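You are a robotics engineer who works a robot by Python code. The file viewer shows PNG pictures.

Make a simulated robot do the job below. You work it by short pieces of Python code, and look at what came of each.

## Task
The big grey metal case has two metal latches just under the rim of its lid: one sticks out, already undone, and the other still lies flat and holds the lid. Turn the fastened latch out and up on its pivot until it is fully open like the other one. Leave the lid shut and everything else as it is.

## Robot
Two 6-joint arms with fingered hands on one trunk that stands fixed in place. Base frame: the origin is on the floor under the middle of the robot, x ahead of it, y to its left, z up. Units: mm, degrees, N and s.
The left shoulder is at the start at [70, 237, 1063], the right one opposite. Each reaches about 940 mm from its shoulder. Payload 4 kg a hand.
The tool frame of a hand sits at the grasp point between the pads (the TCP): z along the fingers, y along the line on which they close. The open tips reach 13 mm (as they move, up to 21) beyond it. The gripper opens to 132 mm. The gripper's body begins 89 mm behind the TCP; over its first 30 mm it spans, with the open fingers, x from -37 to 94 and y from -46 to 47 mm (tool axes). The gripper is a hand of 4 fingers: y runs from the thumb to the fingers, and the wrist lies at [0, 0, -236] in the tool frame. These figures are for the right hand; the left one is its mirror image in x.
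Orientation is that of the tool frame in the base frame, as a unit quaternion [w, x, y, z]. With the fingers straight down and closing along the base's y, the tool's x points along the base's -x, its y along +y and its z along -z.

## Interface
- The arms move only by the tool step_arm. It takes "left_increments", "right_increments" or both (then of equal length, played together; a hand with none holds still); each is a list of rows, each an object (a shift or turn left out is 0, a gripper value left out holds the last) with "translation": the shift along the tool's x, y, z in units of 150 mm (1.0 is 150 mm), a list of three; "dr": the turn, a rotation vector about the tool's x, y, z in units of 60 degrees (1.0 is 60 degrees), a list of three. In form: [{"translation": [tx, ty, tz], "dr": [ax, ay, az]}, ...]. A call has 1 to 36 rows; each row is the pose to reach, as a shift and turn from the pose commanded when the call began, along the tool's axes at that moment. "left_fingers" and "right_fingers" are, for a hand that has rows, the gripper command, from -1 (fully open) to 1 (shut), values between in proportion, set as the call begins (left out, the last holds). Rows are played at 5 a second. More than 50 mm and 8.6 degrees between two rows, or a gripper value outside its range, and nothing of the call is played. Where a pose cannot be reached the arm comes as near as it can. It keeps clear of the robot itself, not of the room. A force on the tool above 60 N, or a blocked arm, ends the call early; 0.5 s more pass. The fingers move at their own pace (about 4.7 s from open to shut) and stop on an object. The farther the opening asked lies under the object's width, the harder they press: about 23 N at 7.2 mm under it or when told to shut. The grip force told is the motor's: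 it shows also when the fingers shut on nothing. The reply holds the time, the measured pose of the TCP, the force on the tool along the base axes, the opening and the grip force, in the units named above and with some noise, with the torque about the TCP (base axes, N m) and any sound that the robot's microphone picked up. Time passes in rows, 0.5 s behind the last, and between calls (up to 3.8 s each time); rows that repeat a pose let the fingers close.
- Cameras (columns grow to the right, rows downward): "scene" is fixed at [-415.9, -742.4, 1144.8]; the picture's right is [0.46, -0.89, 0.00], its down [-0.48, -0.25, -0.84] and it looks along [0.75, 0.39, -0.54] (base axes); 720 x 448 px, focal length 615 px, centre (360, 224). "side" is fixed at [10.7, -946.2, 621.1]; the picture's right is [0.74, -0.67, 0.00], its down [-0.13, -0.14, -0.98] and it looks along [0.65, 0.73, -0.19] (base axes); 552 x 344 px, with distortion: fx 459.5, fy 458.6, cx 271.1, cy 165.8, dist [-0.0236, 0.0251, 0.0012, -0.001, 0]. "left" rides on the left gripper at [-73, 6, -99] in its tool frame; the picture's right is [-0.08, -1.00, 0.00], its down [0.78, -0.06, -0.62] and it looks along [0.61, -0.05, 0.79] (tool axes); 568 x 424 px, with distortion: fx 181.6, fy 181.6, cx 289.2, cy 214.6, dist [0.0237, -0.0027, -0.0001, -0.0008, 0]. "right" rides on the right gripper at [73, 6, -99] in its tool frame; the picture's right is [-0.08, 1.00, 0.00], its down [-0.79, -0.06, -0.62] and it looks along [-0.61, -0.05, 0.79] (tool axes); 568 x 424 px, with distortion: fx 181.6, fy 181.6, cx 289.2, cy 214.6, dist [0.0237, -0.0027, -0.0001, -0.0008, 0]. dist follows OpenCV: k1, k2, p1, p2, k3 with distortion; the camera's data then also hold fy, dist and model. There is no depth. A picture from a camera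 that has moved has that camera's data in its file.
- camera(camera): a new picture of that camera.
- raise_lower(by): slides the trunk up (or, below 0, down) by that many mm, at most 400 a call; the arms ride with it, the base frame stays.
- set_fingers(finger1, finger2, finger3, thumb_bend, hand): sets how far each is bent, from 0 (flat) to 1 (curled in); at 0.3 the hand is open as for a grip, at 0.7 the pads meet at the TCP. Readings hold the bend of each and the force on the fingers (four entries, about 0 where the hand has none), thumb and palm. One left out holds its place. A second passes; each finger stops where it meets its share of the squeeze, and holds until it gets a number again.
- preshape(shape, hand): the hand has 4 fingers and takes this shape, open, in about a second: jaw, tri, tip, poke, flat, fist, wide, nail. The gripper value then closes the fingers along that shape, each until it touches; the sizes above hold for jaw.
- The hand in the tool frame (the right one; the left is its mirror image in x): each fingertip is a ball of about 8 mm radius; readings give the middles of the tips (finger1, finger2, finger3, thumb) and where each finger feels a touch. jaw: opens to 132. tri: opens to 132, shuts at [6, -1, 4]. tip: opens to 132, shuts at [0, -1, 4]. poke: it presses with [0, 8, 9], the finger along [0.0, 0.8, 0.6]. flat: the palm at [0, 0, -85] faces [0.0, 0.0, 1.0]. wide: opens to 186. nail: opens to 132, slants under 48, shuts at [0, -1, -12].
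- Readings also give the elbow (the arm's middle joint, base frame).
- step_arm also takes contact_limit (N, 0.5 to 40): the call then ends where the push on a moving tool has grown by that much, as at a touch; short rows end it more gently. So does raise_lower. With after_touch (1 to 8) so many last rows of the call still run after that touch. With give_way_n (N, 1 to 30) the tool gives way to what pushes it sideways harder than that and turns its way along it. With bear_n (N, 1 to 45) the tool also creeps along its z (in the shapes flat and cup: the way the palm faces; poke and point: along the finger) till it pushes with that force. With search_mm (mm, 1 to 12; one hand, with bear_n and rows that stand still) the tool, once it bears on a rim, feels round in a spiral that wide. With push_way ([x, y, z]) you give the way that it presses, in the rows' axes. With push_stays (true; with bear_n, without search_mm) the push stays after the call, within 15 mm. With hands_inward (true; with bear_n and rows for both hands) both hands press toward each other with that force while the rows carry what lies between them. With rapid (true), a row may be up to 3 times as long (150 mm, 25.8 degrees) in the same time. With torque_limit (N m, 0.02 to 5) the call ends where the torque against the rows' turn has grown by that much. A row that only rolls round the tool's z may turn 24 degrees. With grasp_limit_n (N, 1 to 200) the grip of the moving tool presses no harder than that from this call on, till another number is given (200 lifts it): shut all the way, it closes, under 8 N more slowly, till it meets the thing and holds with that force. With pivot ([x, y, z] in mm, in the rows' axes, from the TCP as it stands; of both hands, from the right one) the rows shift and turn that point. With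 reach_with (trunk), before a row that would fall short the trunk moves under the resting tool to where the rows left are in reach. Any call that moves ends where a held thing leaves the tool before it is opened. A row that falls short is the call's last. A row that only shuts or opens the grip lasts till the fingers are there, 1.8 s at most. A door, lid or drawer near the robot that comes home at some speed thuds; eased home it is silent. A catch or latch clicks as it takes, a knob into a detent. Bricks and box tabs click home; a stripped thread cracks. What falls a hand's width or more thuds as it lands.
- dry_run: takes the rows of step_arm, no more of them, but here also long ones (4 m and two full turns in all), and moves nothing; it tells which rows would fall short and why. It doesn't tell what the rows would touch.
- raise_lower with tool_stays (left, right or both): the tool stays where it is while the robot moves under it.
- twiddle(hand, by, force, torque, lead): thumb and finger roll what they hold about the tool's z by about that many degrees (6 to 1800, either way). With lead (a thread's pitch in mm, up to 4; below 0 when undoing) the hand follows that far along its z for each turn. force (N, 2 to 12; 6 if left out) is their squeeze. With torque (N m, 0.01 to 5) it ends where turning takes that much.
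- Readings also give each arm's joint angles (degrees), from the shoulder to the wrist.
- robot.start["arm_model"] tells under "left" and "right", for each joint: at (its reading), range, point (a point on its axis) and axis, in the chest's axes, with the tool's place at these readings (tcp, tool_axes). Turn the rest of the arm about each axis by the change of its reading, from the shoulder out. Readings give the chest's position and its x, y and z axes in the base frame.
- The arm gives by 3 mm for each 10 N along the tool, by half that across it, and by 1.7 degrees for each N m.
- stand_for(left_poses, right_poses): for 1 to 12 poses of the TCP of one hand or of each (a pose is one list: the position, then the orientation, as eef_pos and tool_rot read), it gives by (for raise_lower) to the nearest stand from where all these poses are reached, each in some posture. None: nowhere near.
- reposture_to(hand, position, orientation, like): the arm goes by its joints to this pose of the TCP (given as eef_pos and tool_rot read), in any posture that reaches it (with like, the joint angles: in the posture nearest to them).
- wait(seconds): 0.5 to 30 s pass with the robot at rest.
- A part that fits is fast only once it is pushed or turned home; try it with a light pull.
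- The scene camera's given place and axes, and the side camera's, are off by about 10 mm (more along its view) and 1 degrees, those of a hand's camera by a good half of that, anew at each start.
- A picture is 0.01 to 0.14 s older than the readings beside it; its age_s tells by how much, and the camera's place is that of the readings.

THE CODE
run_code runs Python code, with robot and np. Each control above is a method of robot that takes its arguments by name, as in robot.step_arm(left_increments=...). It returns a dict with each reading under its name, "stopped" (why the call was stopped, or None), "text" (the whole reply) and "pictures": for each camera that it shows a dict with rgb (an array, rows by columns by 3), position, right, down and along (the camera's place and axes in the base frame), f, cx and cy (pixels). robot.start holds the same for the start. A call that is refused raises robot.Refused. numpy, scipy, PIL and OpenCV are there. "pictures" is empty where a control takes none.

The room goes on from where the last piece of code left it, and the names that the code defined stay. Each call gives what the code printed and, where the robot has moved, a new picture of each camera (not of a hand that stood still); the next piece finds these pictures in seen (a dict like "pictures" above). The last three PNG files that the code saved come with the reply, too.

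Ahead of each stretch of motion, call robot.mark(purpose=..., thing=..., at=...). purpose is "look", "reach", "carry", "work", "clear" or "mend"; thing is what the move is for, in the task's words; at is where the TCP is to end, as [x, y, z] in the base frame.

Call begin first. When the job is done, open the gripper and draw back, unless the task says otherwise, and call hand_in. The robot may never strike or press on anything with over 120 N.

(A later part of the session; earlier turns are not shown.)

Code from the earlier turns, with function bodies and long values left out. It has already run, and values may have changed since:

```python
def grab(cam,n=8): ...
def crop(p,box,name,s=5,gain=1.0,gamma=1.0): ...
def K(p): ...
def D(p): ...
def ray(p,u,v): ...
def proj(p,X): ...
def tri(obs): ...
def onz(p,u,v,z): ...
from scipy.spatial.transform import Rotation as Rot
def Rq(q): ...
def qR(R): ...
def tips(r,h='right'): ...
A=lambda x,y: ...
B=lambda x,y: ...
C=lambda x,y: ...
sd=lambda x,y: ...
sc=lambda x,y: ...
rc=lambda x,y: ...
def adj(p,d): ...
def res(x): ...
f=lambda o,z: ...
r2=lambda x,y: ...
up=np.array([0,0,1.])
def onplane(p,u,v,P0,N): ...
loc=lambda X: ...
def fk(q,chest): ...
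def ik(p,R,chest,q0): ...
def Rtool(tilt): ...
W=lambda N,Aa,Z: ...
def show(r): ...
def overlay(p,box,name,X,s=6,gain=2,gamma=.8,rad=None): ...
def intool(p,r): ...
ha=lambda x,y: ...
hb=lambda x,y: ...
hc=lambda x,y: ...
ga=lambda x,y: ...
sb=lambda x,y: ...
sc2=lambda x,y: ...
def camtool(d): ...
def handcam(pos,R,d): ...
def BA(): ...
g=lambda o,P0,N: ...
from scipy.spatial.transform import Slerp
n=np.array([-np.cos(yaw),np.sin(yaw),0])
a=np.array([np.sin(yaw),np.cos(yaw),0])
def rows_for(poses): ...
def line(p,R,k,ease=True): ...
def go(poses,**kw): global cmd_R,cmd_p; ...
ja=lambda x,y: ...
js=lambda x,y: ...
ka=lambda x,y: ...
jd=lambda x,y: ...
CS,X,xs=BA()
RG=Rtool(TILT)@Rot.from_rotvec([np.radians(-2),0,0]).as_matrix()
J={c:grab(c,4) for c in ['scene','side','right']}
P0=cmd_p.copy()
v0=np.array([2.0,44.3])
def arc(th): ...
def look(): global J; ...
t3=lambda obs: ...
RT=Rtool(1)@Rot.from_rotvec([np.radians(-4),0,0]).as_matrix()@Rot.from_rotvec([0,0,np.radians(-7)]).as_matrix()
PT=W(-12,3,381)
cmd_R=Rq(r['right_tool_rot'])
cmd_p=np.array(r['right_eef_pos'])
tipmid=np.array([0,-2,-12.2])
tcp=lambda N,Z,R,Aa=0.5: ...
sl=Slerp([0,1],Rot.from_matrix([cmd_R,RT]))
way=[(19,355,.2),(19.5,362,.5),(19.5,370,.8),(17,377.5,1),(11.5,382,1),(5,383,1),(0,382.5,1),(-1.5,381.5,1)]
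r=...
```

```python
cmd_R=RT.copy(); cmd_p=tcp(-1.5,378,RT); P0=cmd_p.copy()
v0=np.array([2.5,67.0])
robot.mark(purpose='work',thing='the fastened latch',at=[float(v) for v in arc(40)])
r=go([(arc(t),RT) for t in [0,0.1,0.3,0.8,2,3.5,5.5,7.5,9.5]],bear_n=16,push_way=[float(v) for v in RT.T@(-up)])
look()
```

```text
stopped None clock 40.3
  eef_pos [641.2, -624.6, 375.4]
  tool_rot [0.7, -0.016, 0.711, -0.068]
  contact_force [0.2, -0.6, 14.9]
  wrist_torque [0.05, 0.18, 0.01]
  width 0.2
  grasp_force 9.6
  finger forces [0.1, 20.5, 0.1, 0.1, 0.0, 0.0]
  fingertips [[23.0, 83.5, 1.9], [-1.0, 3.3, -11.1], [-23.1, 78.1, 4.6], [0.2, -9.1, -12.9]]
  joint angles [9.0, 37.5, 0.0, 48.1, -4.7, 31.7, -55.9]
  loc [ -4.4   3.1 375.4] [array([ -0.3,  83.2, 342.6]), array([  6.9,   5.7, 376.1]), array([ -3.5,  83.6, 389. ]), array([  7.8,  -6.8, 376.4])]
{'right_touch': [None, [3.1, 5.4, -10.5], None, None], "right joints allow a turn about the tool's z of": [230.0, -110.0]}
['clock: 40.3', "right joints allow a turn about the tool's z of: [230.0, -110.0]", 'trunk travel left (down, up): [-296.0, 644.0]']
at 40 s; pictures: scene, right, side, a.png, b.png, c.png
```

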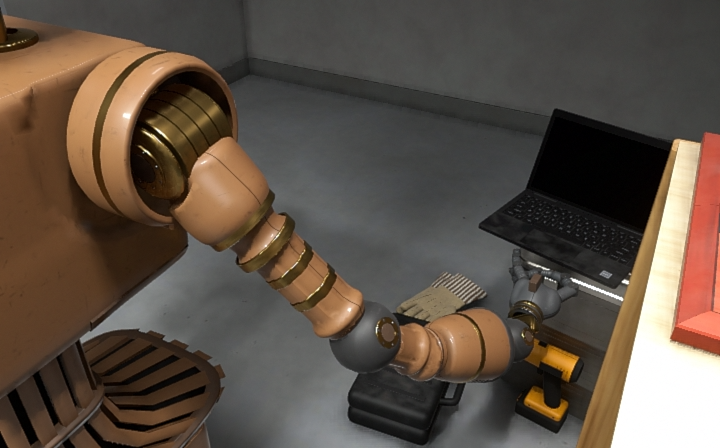

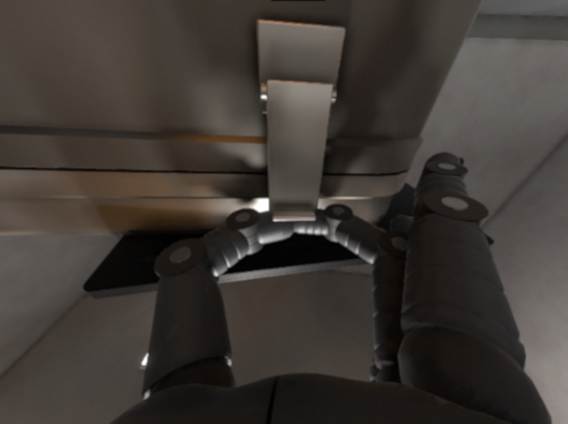

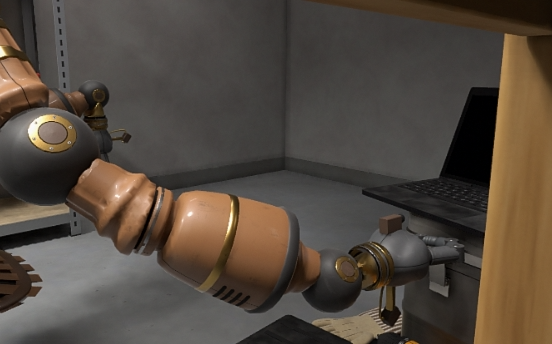

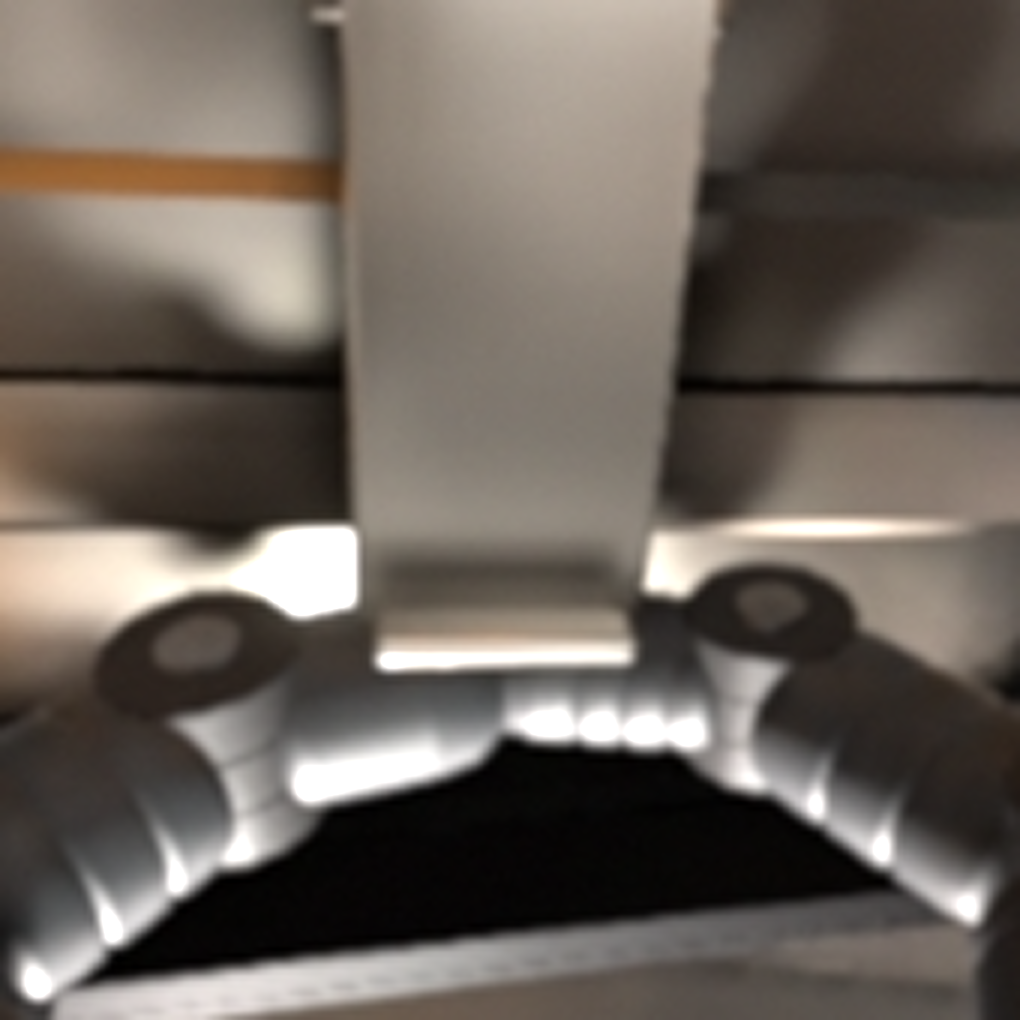

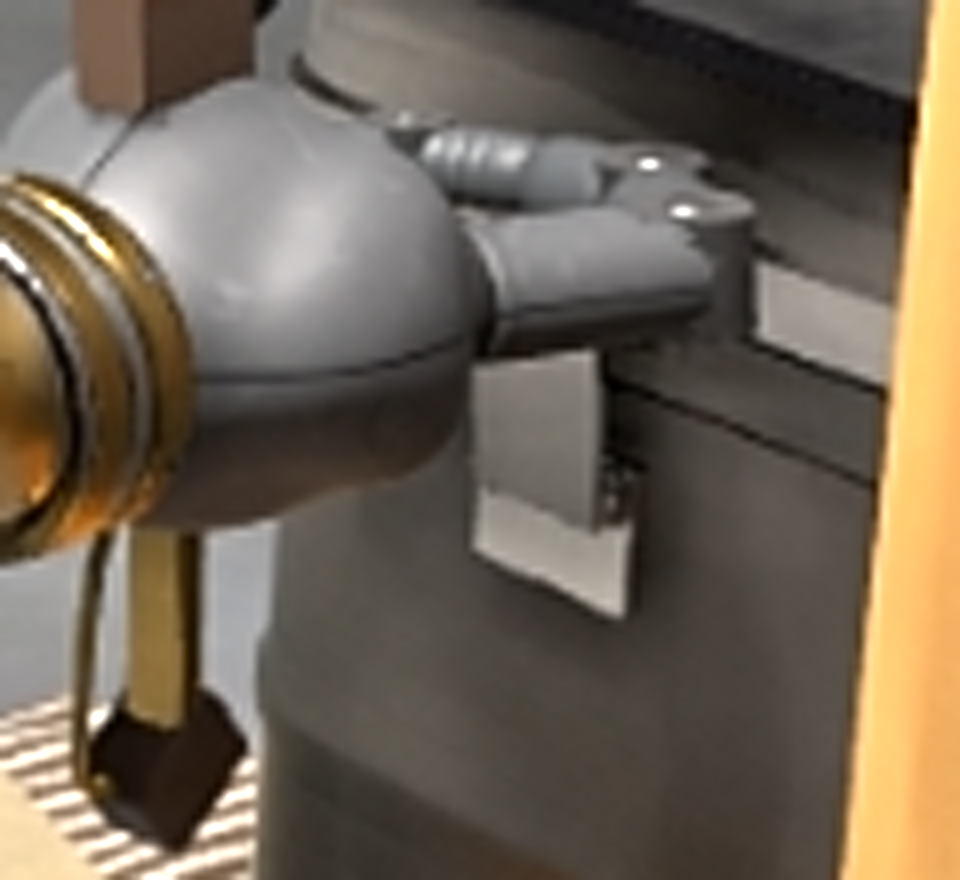

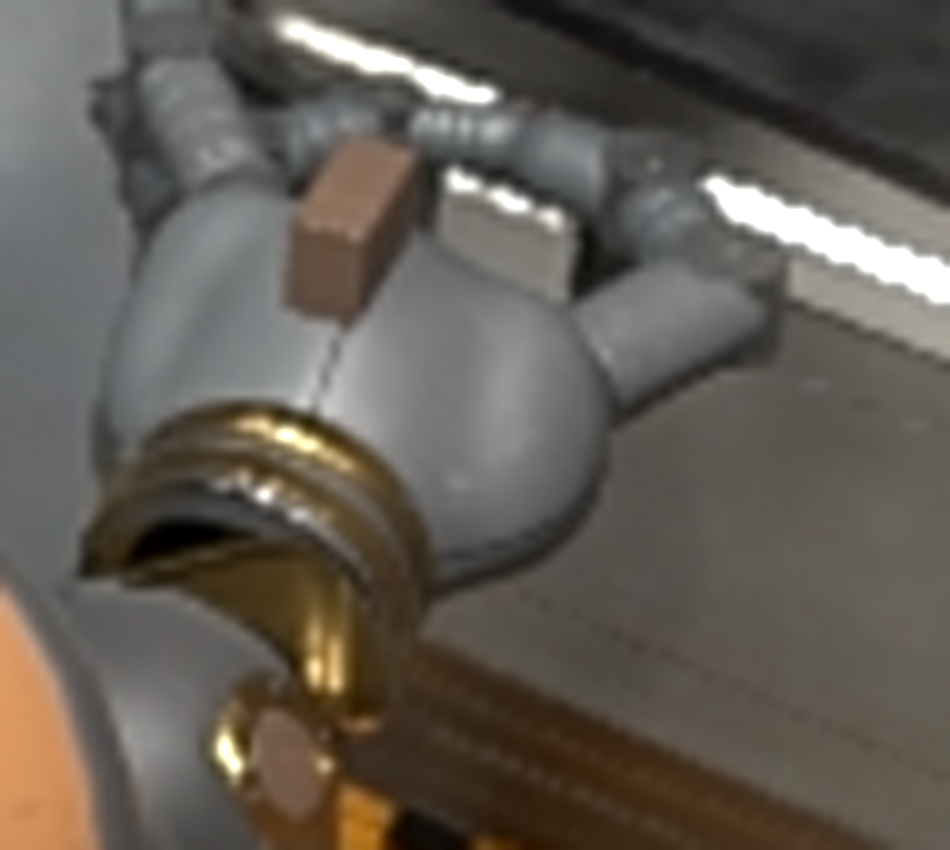

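```python
PV=np.array([-2.5,311.7])
def ball(th,pre):
    t=np.radians(th); er=np.array([np.sin(t),np.cos(t)]); et=np.array([np.cos(t),-np.sin(t)])
    te=7/9.
    if t<te: c=67*er+(2.5-9*t)*et
    else: c=58*er-4.5*et+9*np.array([np.sin(te),np.cos(te)])
    return PV+c-pre*er
cmd_p=tcp(9.5,372.5,RT)
robot.mark(purpose='work',thing='the fastened latch',at=[float(v) for v in tcp(*ball(110,2),RT)])
ths=[12,16,21,27,33,39,45,51,56,60]
r=go([(tcp(*ball(t,np.interp(t,[10,60],[5,3.5])),RT),RT) for t in ths])
look()
```

```text
stopped None clock 42.8
  eef_pos [598.0, -619.4, 346.9]
  tool_rot [0.697, -0.016, 0.713, -0.069]
  contact_force [-13.9, 4.7, 9.4]
  wrist_torque [0.04, 0.11, -0.04]
  width 0.2
  grasp_force 10.2
  finger forces [0.1, 27.0, 0.0, 0.0, 0.0, 0.0]
  fingertips [[23.0, 83.5, 1.9], [-0.5, 4.0, -13.5], [-23.1, 78.1, 4.6], [0.5, -8.4, -15.1]]
  joint angles [1.6, 37.7, 0.0, 51.3, 3.2, 34.0, -61.9]
  loc [ 39.1   2.  346.9] [array([ 43.3,  82.1, 314. ]), array([ 52.8,   5.1, 347.2]), array([ 39.8,  82.5, 360.3]), array([ 53.6,  -7.4, 347.7])]
{'right_touch': [None, [2.1, 0.7, -10.9], None, None], "right joints allow a turn about the tool's z of": [230.0, -110.0]}
['clock: 42.8', "right joints allow a turn about the tool's z of: [230.0, -110.0]", 'trunk travel left (down, up): [-296.0, 644.0]']
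at 43 s; pictures: scene, right, side, a.png, b.png, c.png
```

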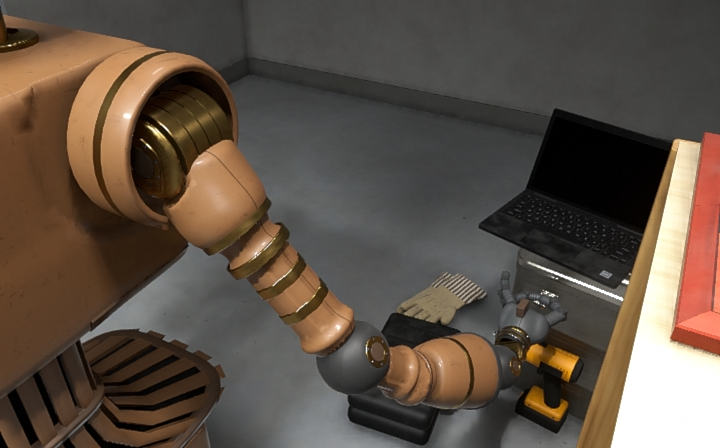

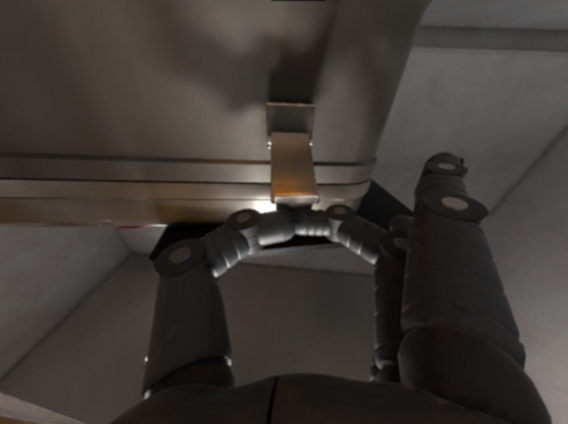

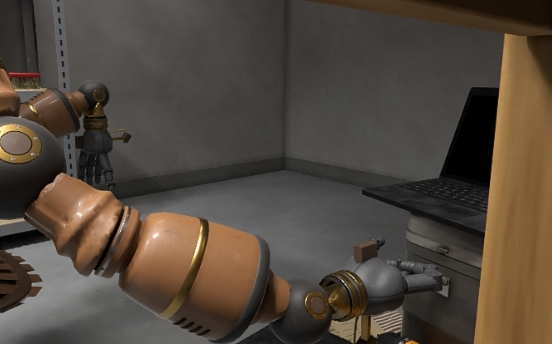

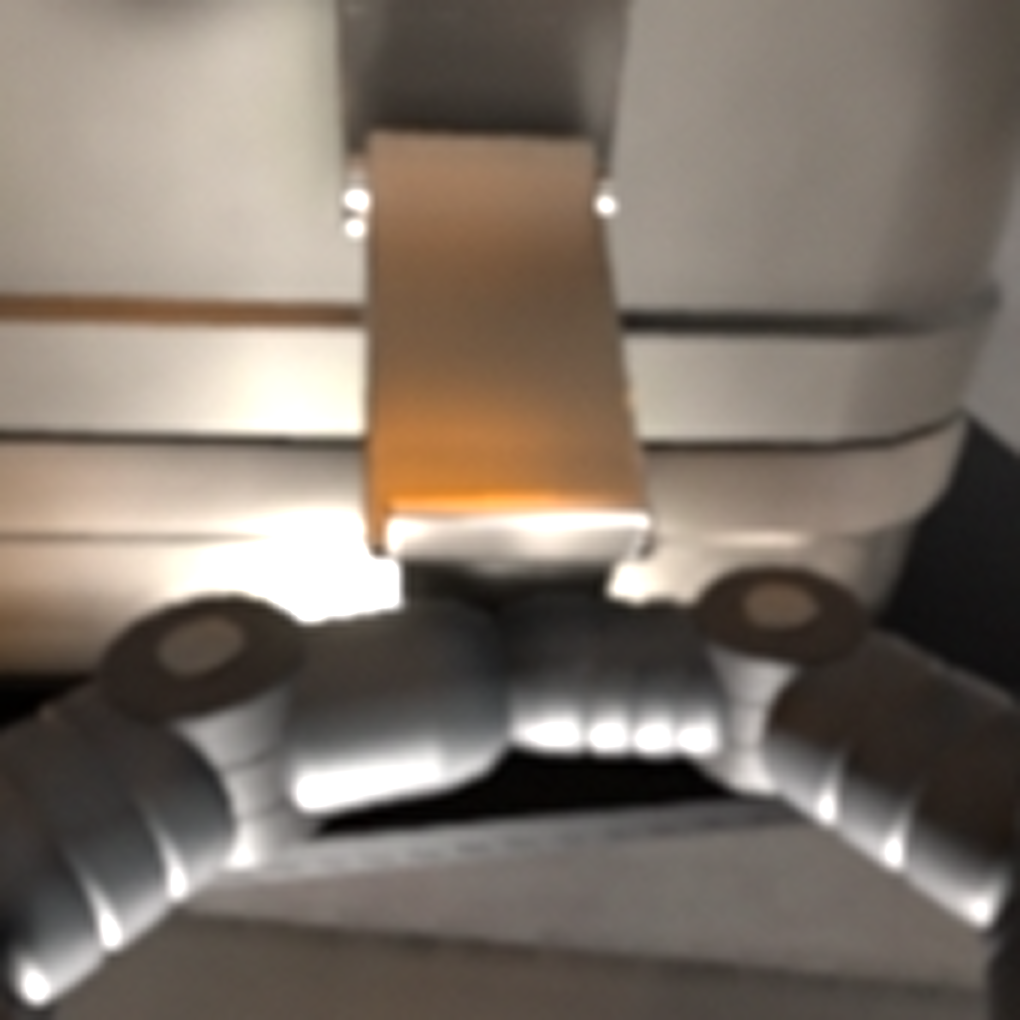

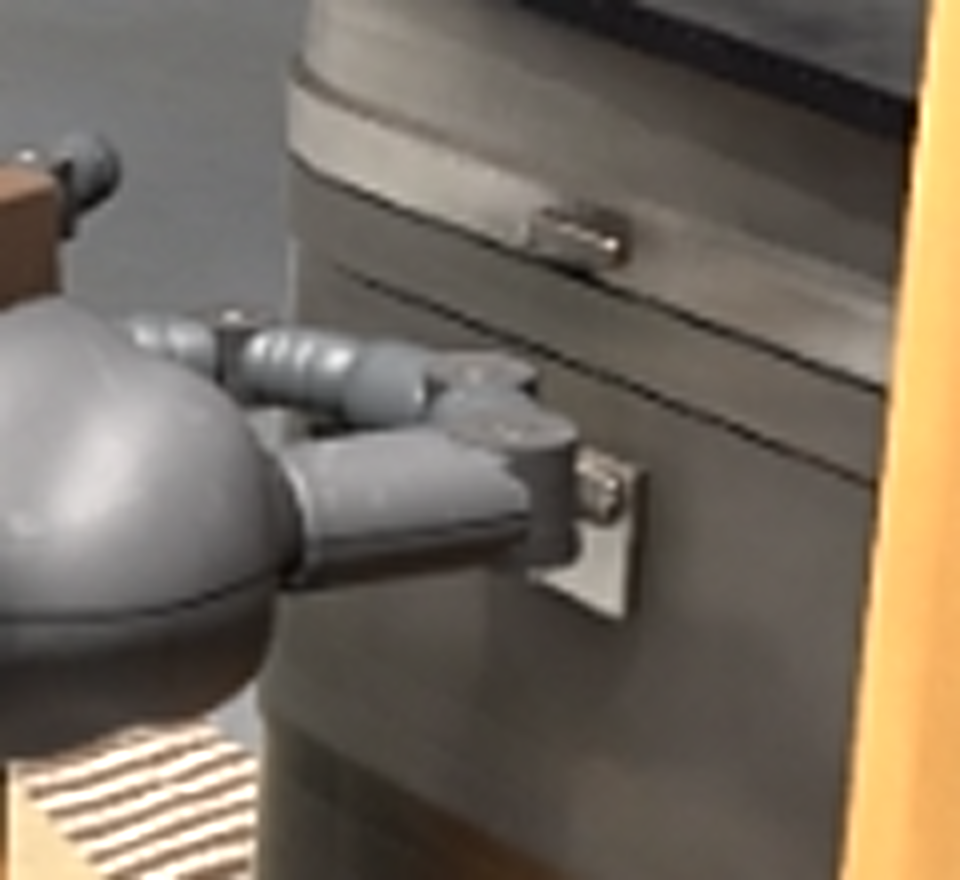

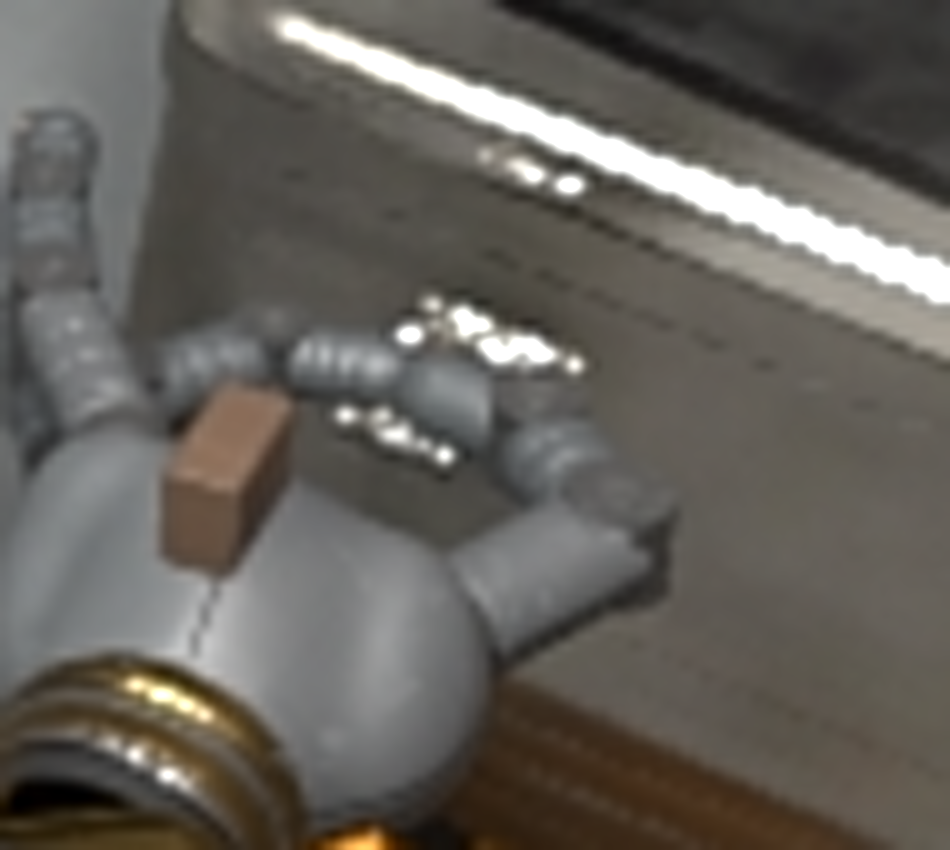

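```python
cmd_p=tcp(47.5,345.5,RT)
ths=[64,69,75,81,87,93,98,102]
r=go([(tcp(*ball(t,np.interp(t,[61,75,100],[6.3,3,1.8])),RT),RT) for t in ths])
look()
```

```text
stopped None clock 44.9
  eef_pos [586.7, -616.2, 307.1]
  tool_rot [0.698, -0.016, 0.713, -0.07]
  contact_force [0.0, 0.3, -0.3]
  wrist_torque [0.0, 0.01, -0.01]
  width 0.2
  grasp_force 2.8
  finger forces [0.0, 0.0, 0.0, 0.1, 0.1, 0.1]
  fingertips [[22.5, 93.9, -4.4], [0.0, 4.5, -11.3], [-23.9, 90.3, -3.3], [0.7, -9.6, -13.5]]
  joint angles [6.3, 34.3, 0.0, 39.7, -0.6, 41.8, -62.4]
  loc [ 50.7   3.6 307.1] [array([ 61.8,  93.5, 273.4]), array([ 62.3,   7.3, 306.7]), array([ 60.1,  95.7, 319.8]), array([ 63.6,  -6.9, 307.8])]
{"right joints allow a turn about the tool's z of": [230.0, -110.0]}
['clock: 44.9', "right joints allow a turn about the tool's z of: [230.0, -110.0]", 'trunk travel left (down, up): [-296.0, 644.0]']
at 45 s; pictures: scene, right, side, a.png, b.png, c.png
```

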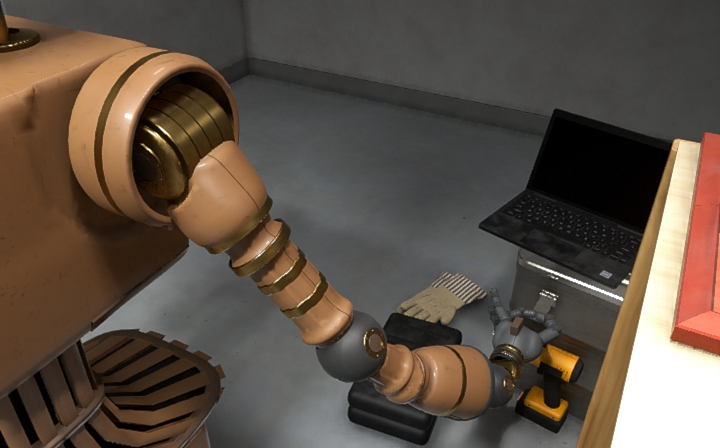

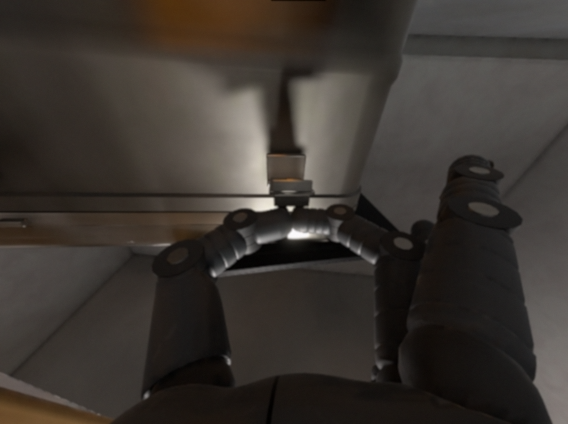

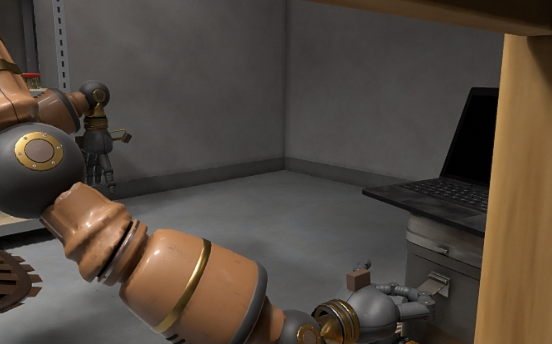

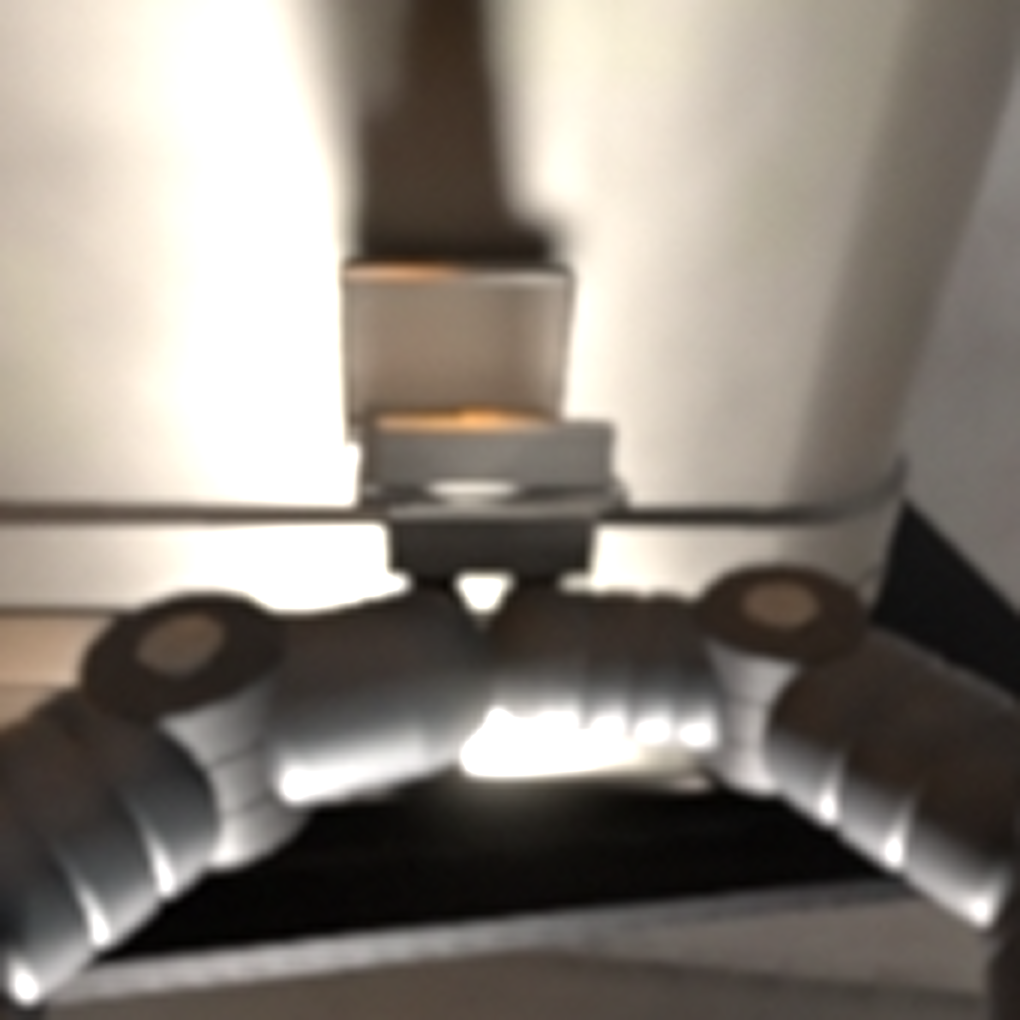

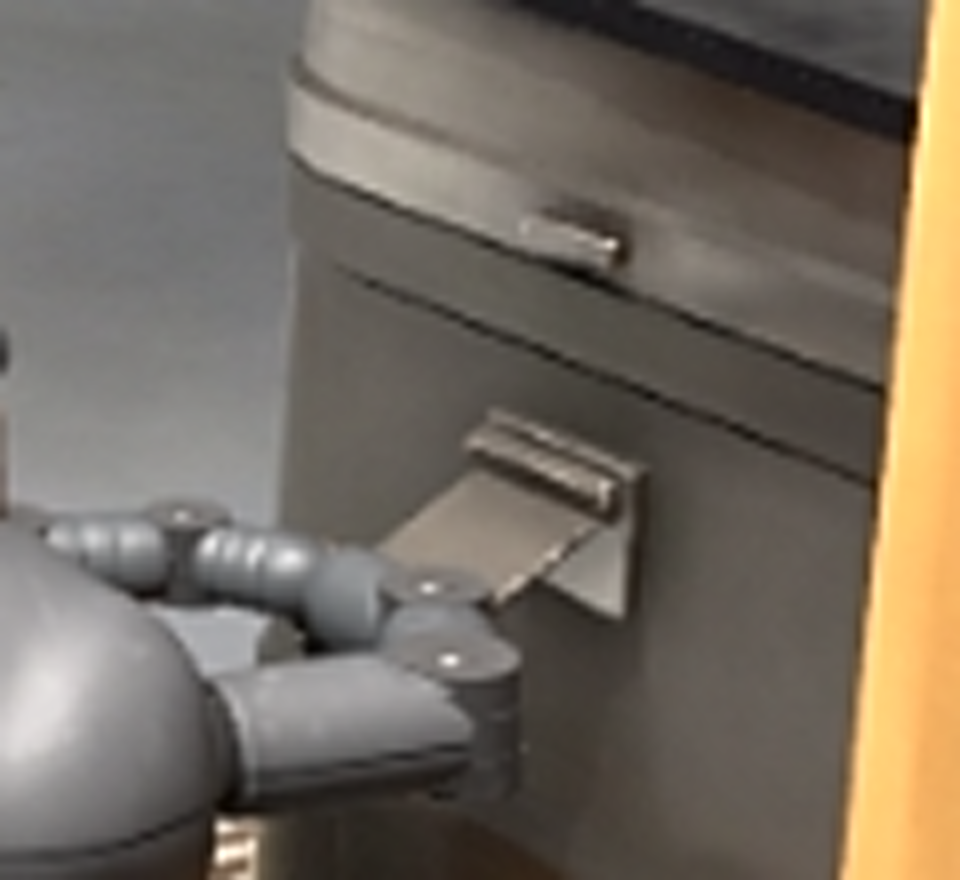

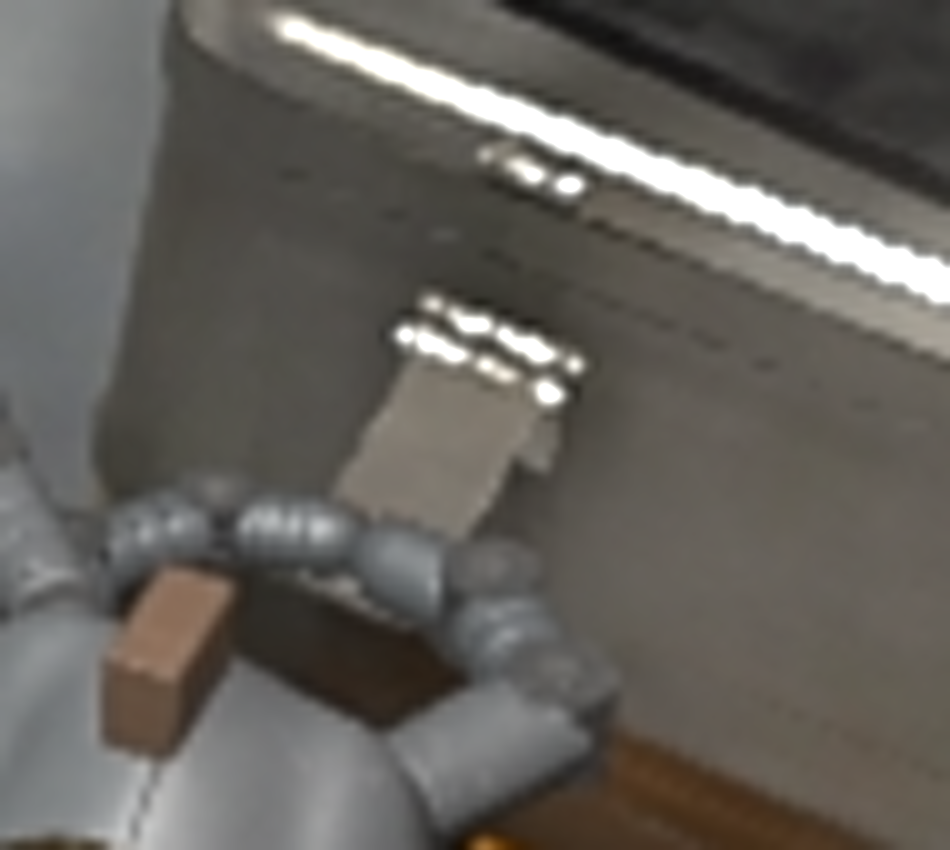

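```python
ls=lambda x,y:('side',370+x/8-.5,220+y/8-.5)
lc=lambda x,y:('scene',500+x/10-.5,260+y/10-.5)
CS['r5']=handcam(np.array(r['right_eef_pos']),Rq(r['right_tool_rot']),xs[12:18])
lr=lambda x,y:('r5',210+x/6-.5,110+y/6-.5)
def ang(E):
    E=np.array(E); k=np.polyfit(E[:,0],E[:,2],1)[0]; return 90-np.degrees(np.arctan(k)),E
print('side R edge',*ang([g(ls(*xy),W(0,-13,0),a) for xy in [(592,528),(552,557),(497,601)]]))
print('side L edge',*ang([g(ls(*xy),W(0,13.8,0),a) for xy in [(472,470),(425,510),(378,549)]]))
print('plate end (hand cam)',g(lr(495,505),W(51,0,0),n),'lip',g(lr(495,422),W(48.5,0,0),n),'hook',g(lr(490,575),W(53,0,0),n),'base plate bottom',g(lr(460,272),W(-4.5,0,0),n))
print('other',*ang([g(hb(*xy),W(0,-235,0),a) for xy in [(545,385),(400,360),(250,333),(100,310),(5,296)]]))
```

```text
side R edge 104.85130694873416 [[  3.2 -13.  308.1]
 [ 14.9 -13.  305.4]
 [ 30.6 -13.  300.9]]
side L edge 108.85689553851027 [[  4.   13.8 309.8]
 [ 17.7  13.8 305.1]
 [ 31.1  13.8 300.6]]
plate end (hand cam) [ 51.    1.1 294.6] lip [ 48.5   0.9 286.4] hook [ 53.    0.8 302.1] base plate bottom [ -4.5   0.6 289. ]
other 110.81649179006199 [[   2.7 -235.   307.2]
 [  12.2 -235.   303.4]
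 [  21.  -235.   299.9]
 [  29.1 -235.   297. ]
 [  33.8 -235.   295.3]]
at 45 s; pictures: none, as the robot has not moved
```

```python
cmd_p=tcp(63,307.2,RT)
robot.mark(purpose='work',thing='the fastened latch',at=[float(v) for v in tcp(52,305,RT)])
way=[(60.5,309.5),(57,311),(54.5,310.5)]+[(54.5-.45*k,310.5-1.3*k) for k in range(1,13)]
r=go([(tcp(N,Z,RT),RT) for N,Z in way],contact_limit=4)
look()
CS['r5']=handcam(np.array(r['right_eef_pos']),Rq(r['right_tool_rot']),xs[12:18])
```

```text
stopped stopped in row 9 (right hand): the force on the tool changed by as much as was asked; the commanded pose now lies on the row's line, as far along as the tool got clock 47.1
  eef_pos [598.9, -618.9, 307.8]
  tool_rot [0.697, -0.015, 0.713, -0.07]
  contact_force [0.2, 1.1, 1.5]
  wrist_torque [0.02, 0.03, 0.05]
  width 0.2
  grasp_force 9.3
  finger forces [0.0, 0.0, 0.1, 0.0, 0.0, 0.1]
  fingertips [[23.3, 83.9, 3.0], [0.0, 4.5, -11.3], [-23.1, 87.6, -1.1], [0.3, -8.9, -13.0]]
  joint angles [9.5, 33.9, 0.0, 35.8, -3.2, 43.0, -61.3]
  loc [ 38.3   2.7 307.8] [array([ 41.2,  83.1, 274.5]), array([ 49.9,   6.4, 307.5]), array([ 45.1,  92.2, 320.2]), array([ 50.7,  -7. , 308.8])]
{"right joints allow a turn about the tool's z of": [230.0, -110.0], 'stopped in row 9 (right hand)': "the force on the tool changed by as much as was asked; the commanded pose now lies on the row's line, as far along as the tool got"}
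['clock: 47.1', "right joints allow a turn about the tool's z of: [230.0, -110.0]", 'trunk travel left (down, up): [-296.0, 644.0]', "stopped in row 9 (right hand): the force on the tool changed by as much as was asked; the commanded pose now lies on the row's line, as far along as the tool got"]
at 47 s; pictures: scene, right, side, a.png, b.png, c.png
```

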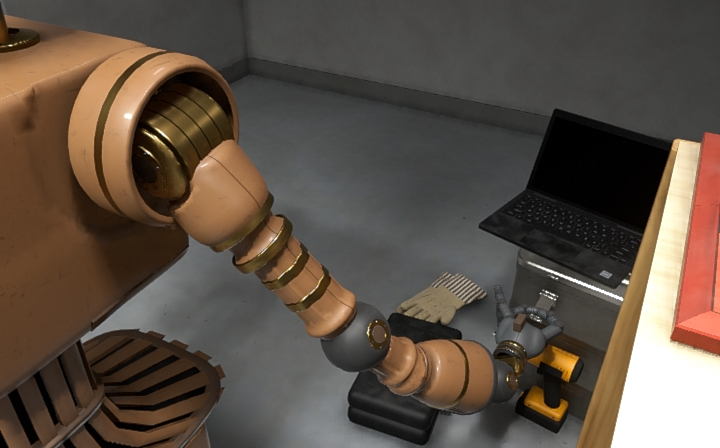

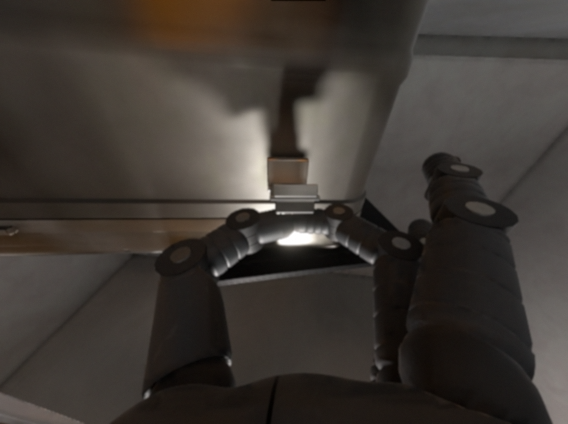

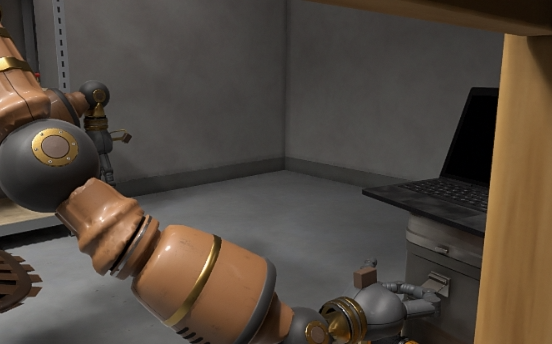

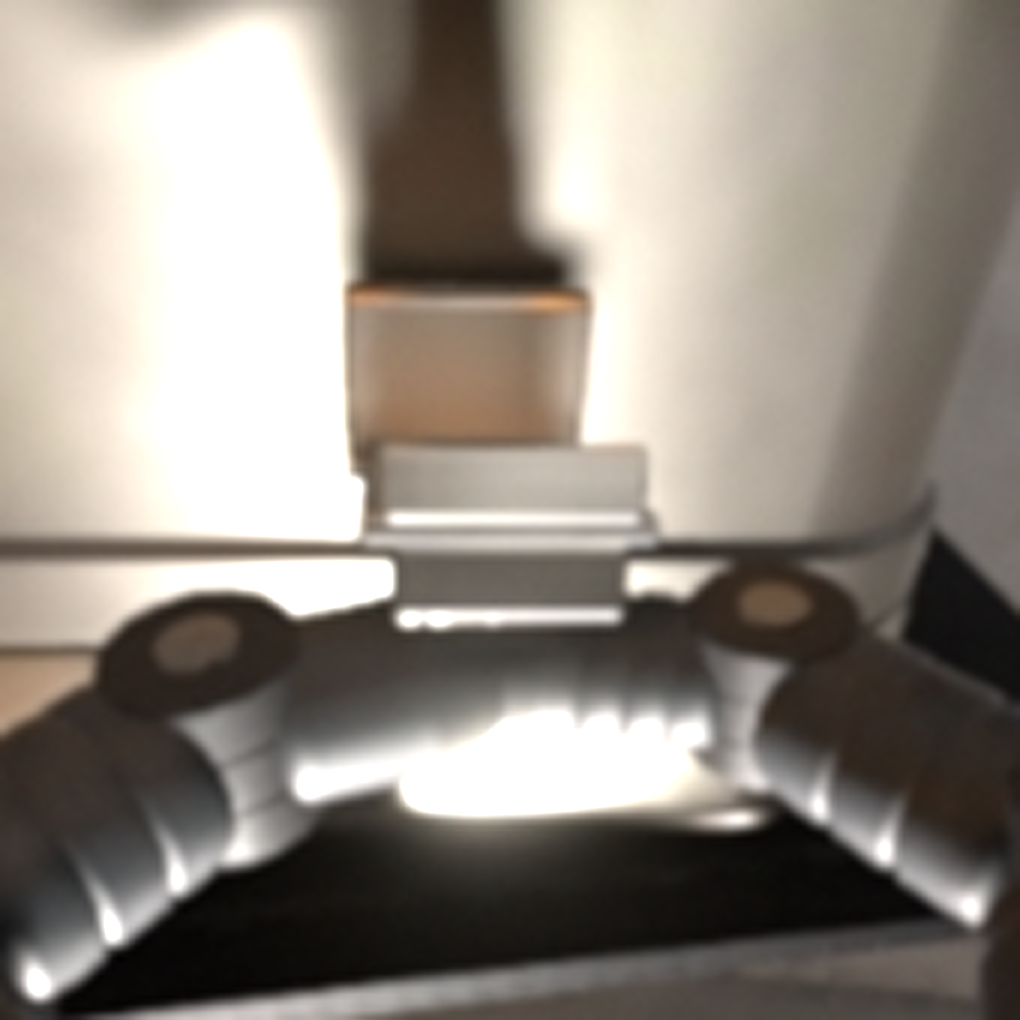

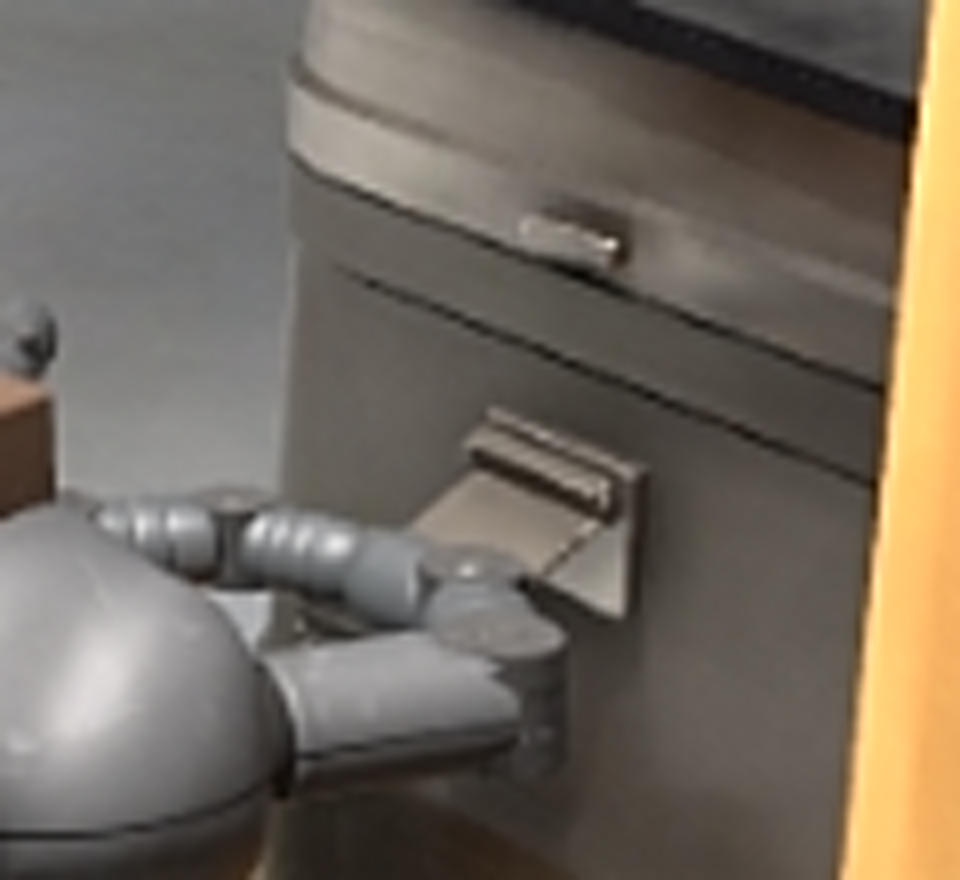

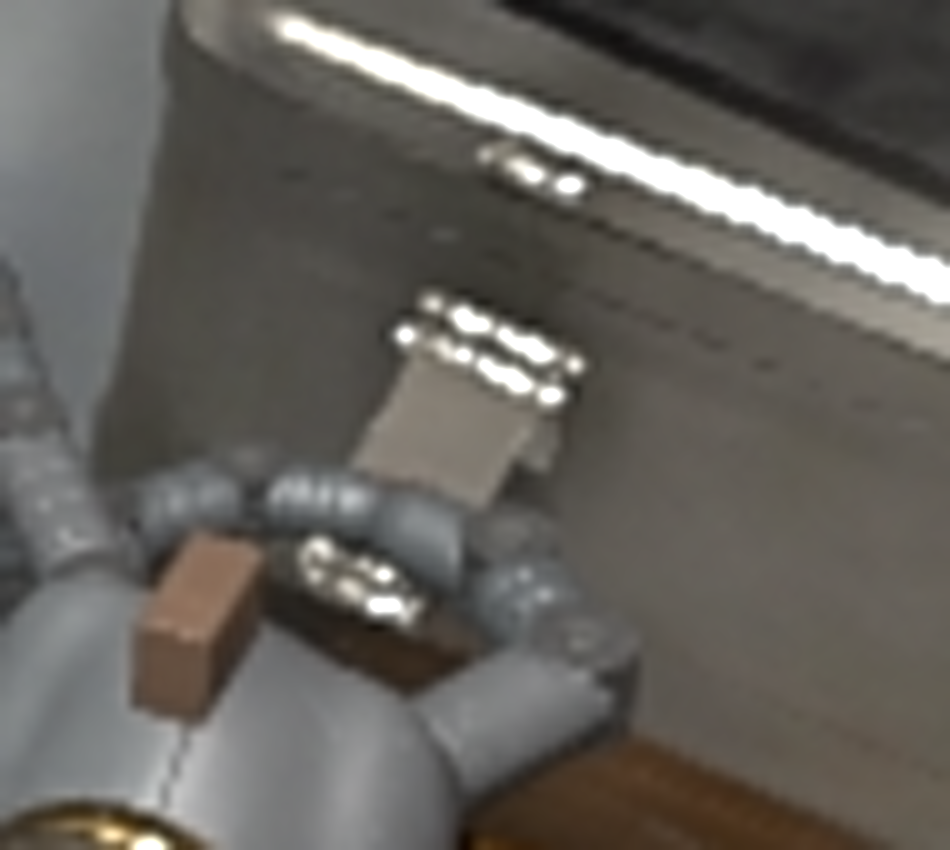

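```python
e=g(lr(510,538),W(49.5,0,0),n); b=g(lr(468,298),W(-4.5,0,0),n)
print(e,b,90+np.degrees(np.arcsin((311.7-2.4-e[2]+b[2]-289)/56)))
print('side R edge',*ang([g(ls(*xy),W(0,-13,0),a) for xy in [(595,525),(570,547),(540,574)]]))
```

```text
[ 49.5   0.6 292.6] [ -4.5  -0.1 288.8] 107.1667174392079
side R edge 109.55307631646924 [[  2.3 -13.  308.5]
 [  9.6 -13.  306. ]
 [ 18.2 -13.  302.9]]
at 47 s; pictures: none, as the robot has not moved
```

```python
PE=W(135,0,360)
robot.mark(purpose='clear',thing='the opened latch',at=[float(v) for v in PE])
p0=cmd_p.copy(); p1=p0+up*35+n*12
ts=(1-np.cos(np.pi*np.arange(1,17)/16))/2
r=go([((1-t)**2*p0+2*t*(1-t)*p1+t*t*PE,RT) for t in ts],right_fingers=-1.0,grasp_limit_n=200)
J={c:grab(c,6) for c in ['scene','side','right']}
crop(J['right'],(0,50,380,220),'a.png',4,2)
crop(J['side'],(350,170,520,344),'b.png',6,1.5)
crop(J['scene'],(460,200,660,440),'c.png',5,1.4)
```

```text
stopped None clock 51.2
  eef_pos [502.3, -606.2, 359.4]
  tool_rot [0.697, -0.015, 0.713, -0.07]
  contact_force [-0.1, 0.1, 0.2]
  wrist_torque [0.02, 0.0, -0.03]
  width 131.6
  grasp_force 0.1
  finger forces [0.0, 0.1, 0.1, 0.0, 0.0, 0.0]
  fingertips [[23.2, 101.8, -12.7], [0.2, 74.9, 6.4], [-23.3, 99.5, -9.0], [0.3, -75.7, 2.8]]
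  joint angles [-21.3, 45.4, 0.0, 71.8, 32.6, 33.9, -80.4]
  loc [135.7   1.3 359.4] [array([155.5,  98.5, 324.3]), array([134.4,  75.9, 350. ]), array([151.2, 102.1, 370.7]), array([127.8, -73.5, 368.2])]
{"right joints allow a turn about the tool's z of": [250.0, -90.0]}
at 51 s; pictures: scene, right, side, a.png, b.png, c.png
```

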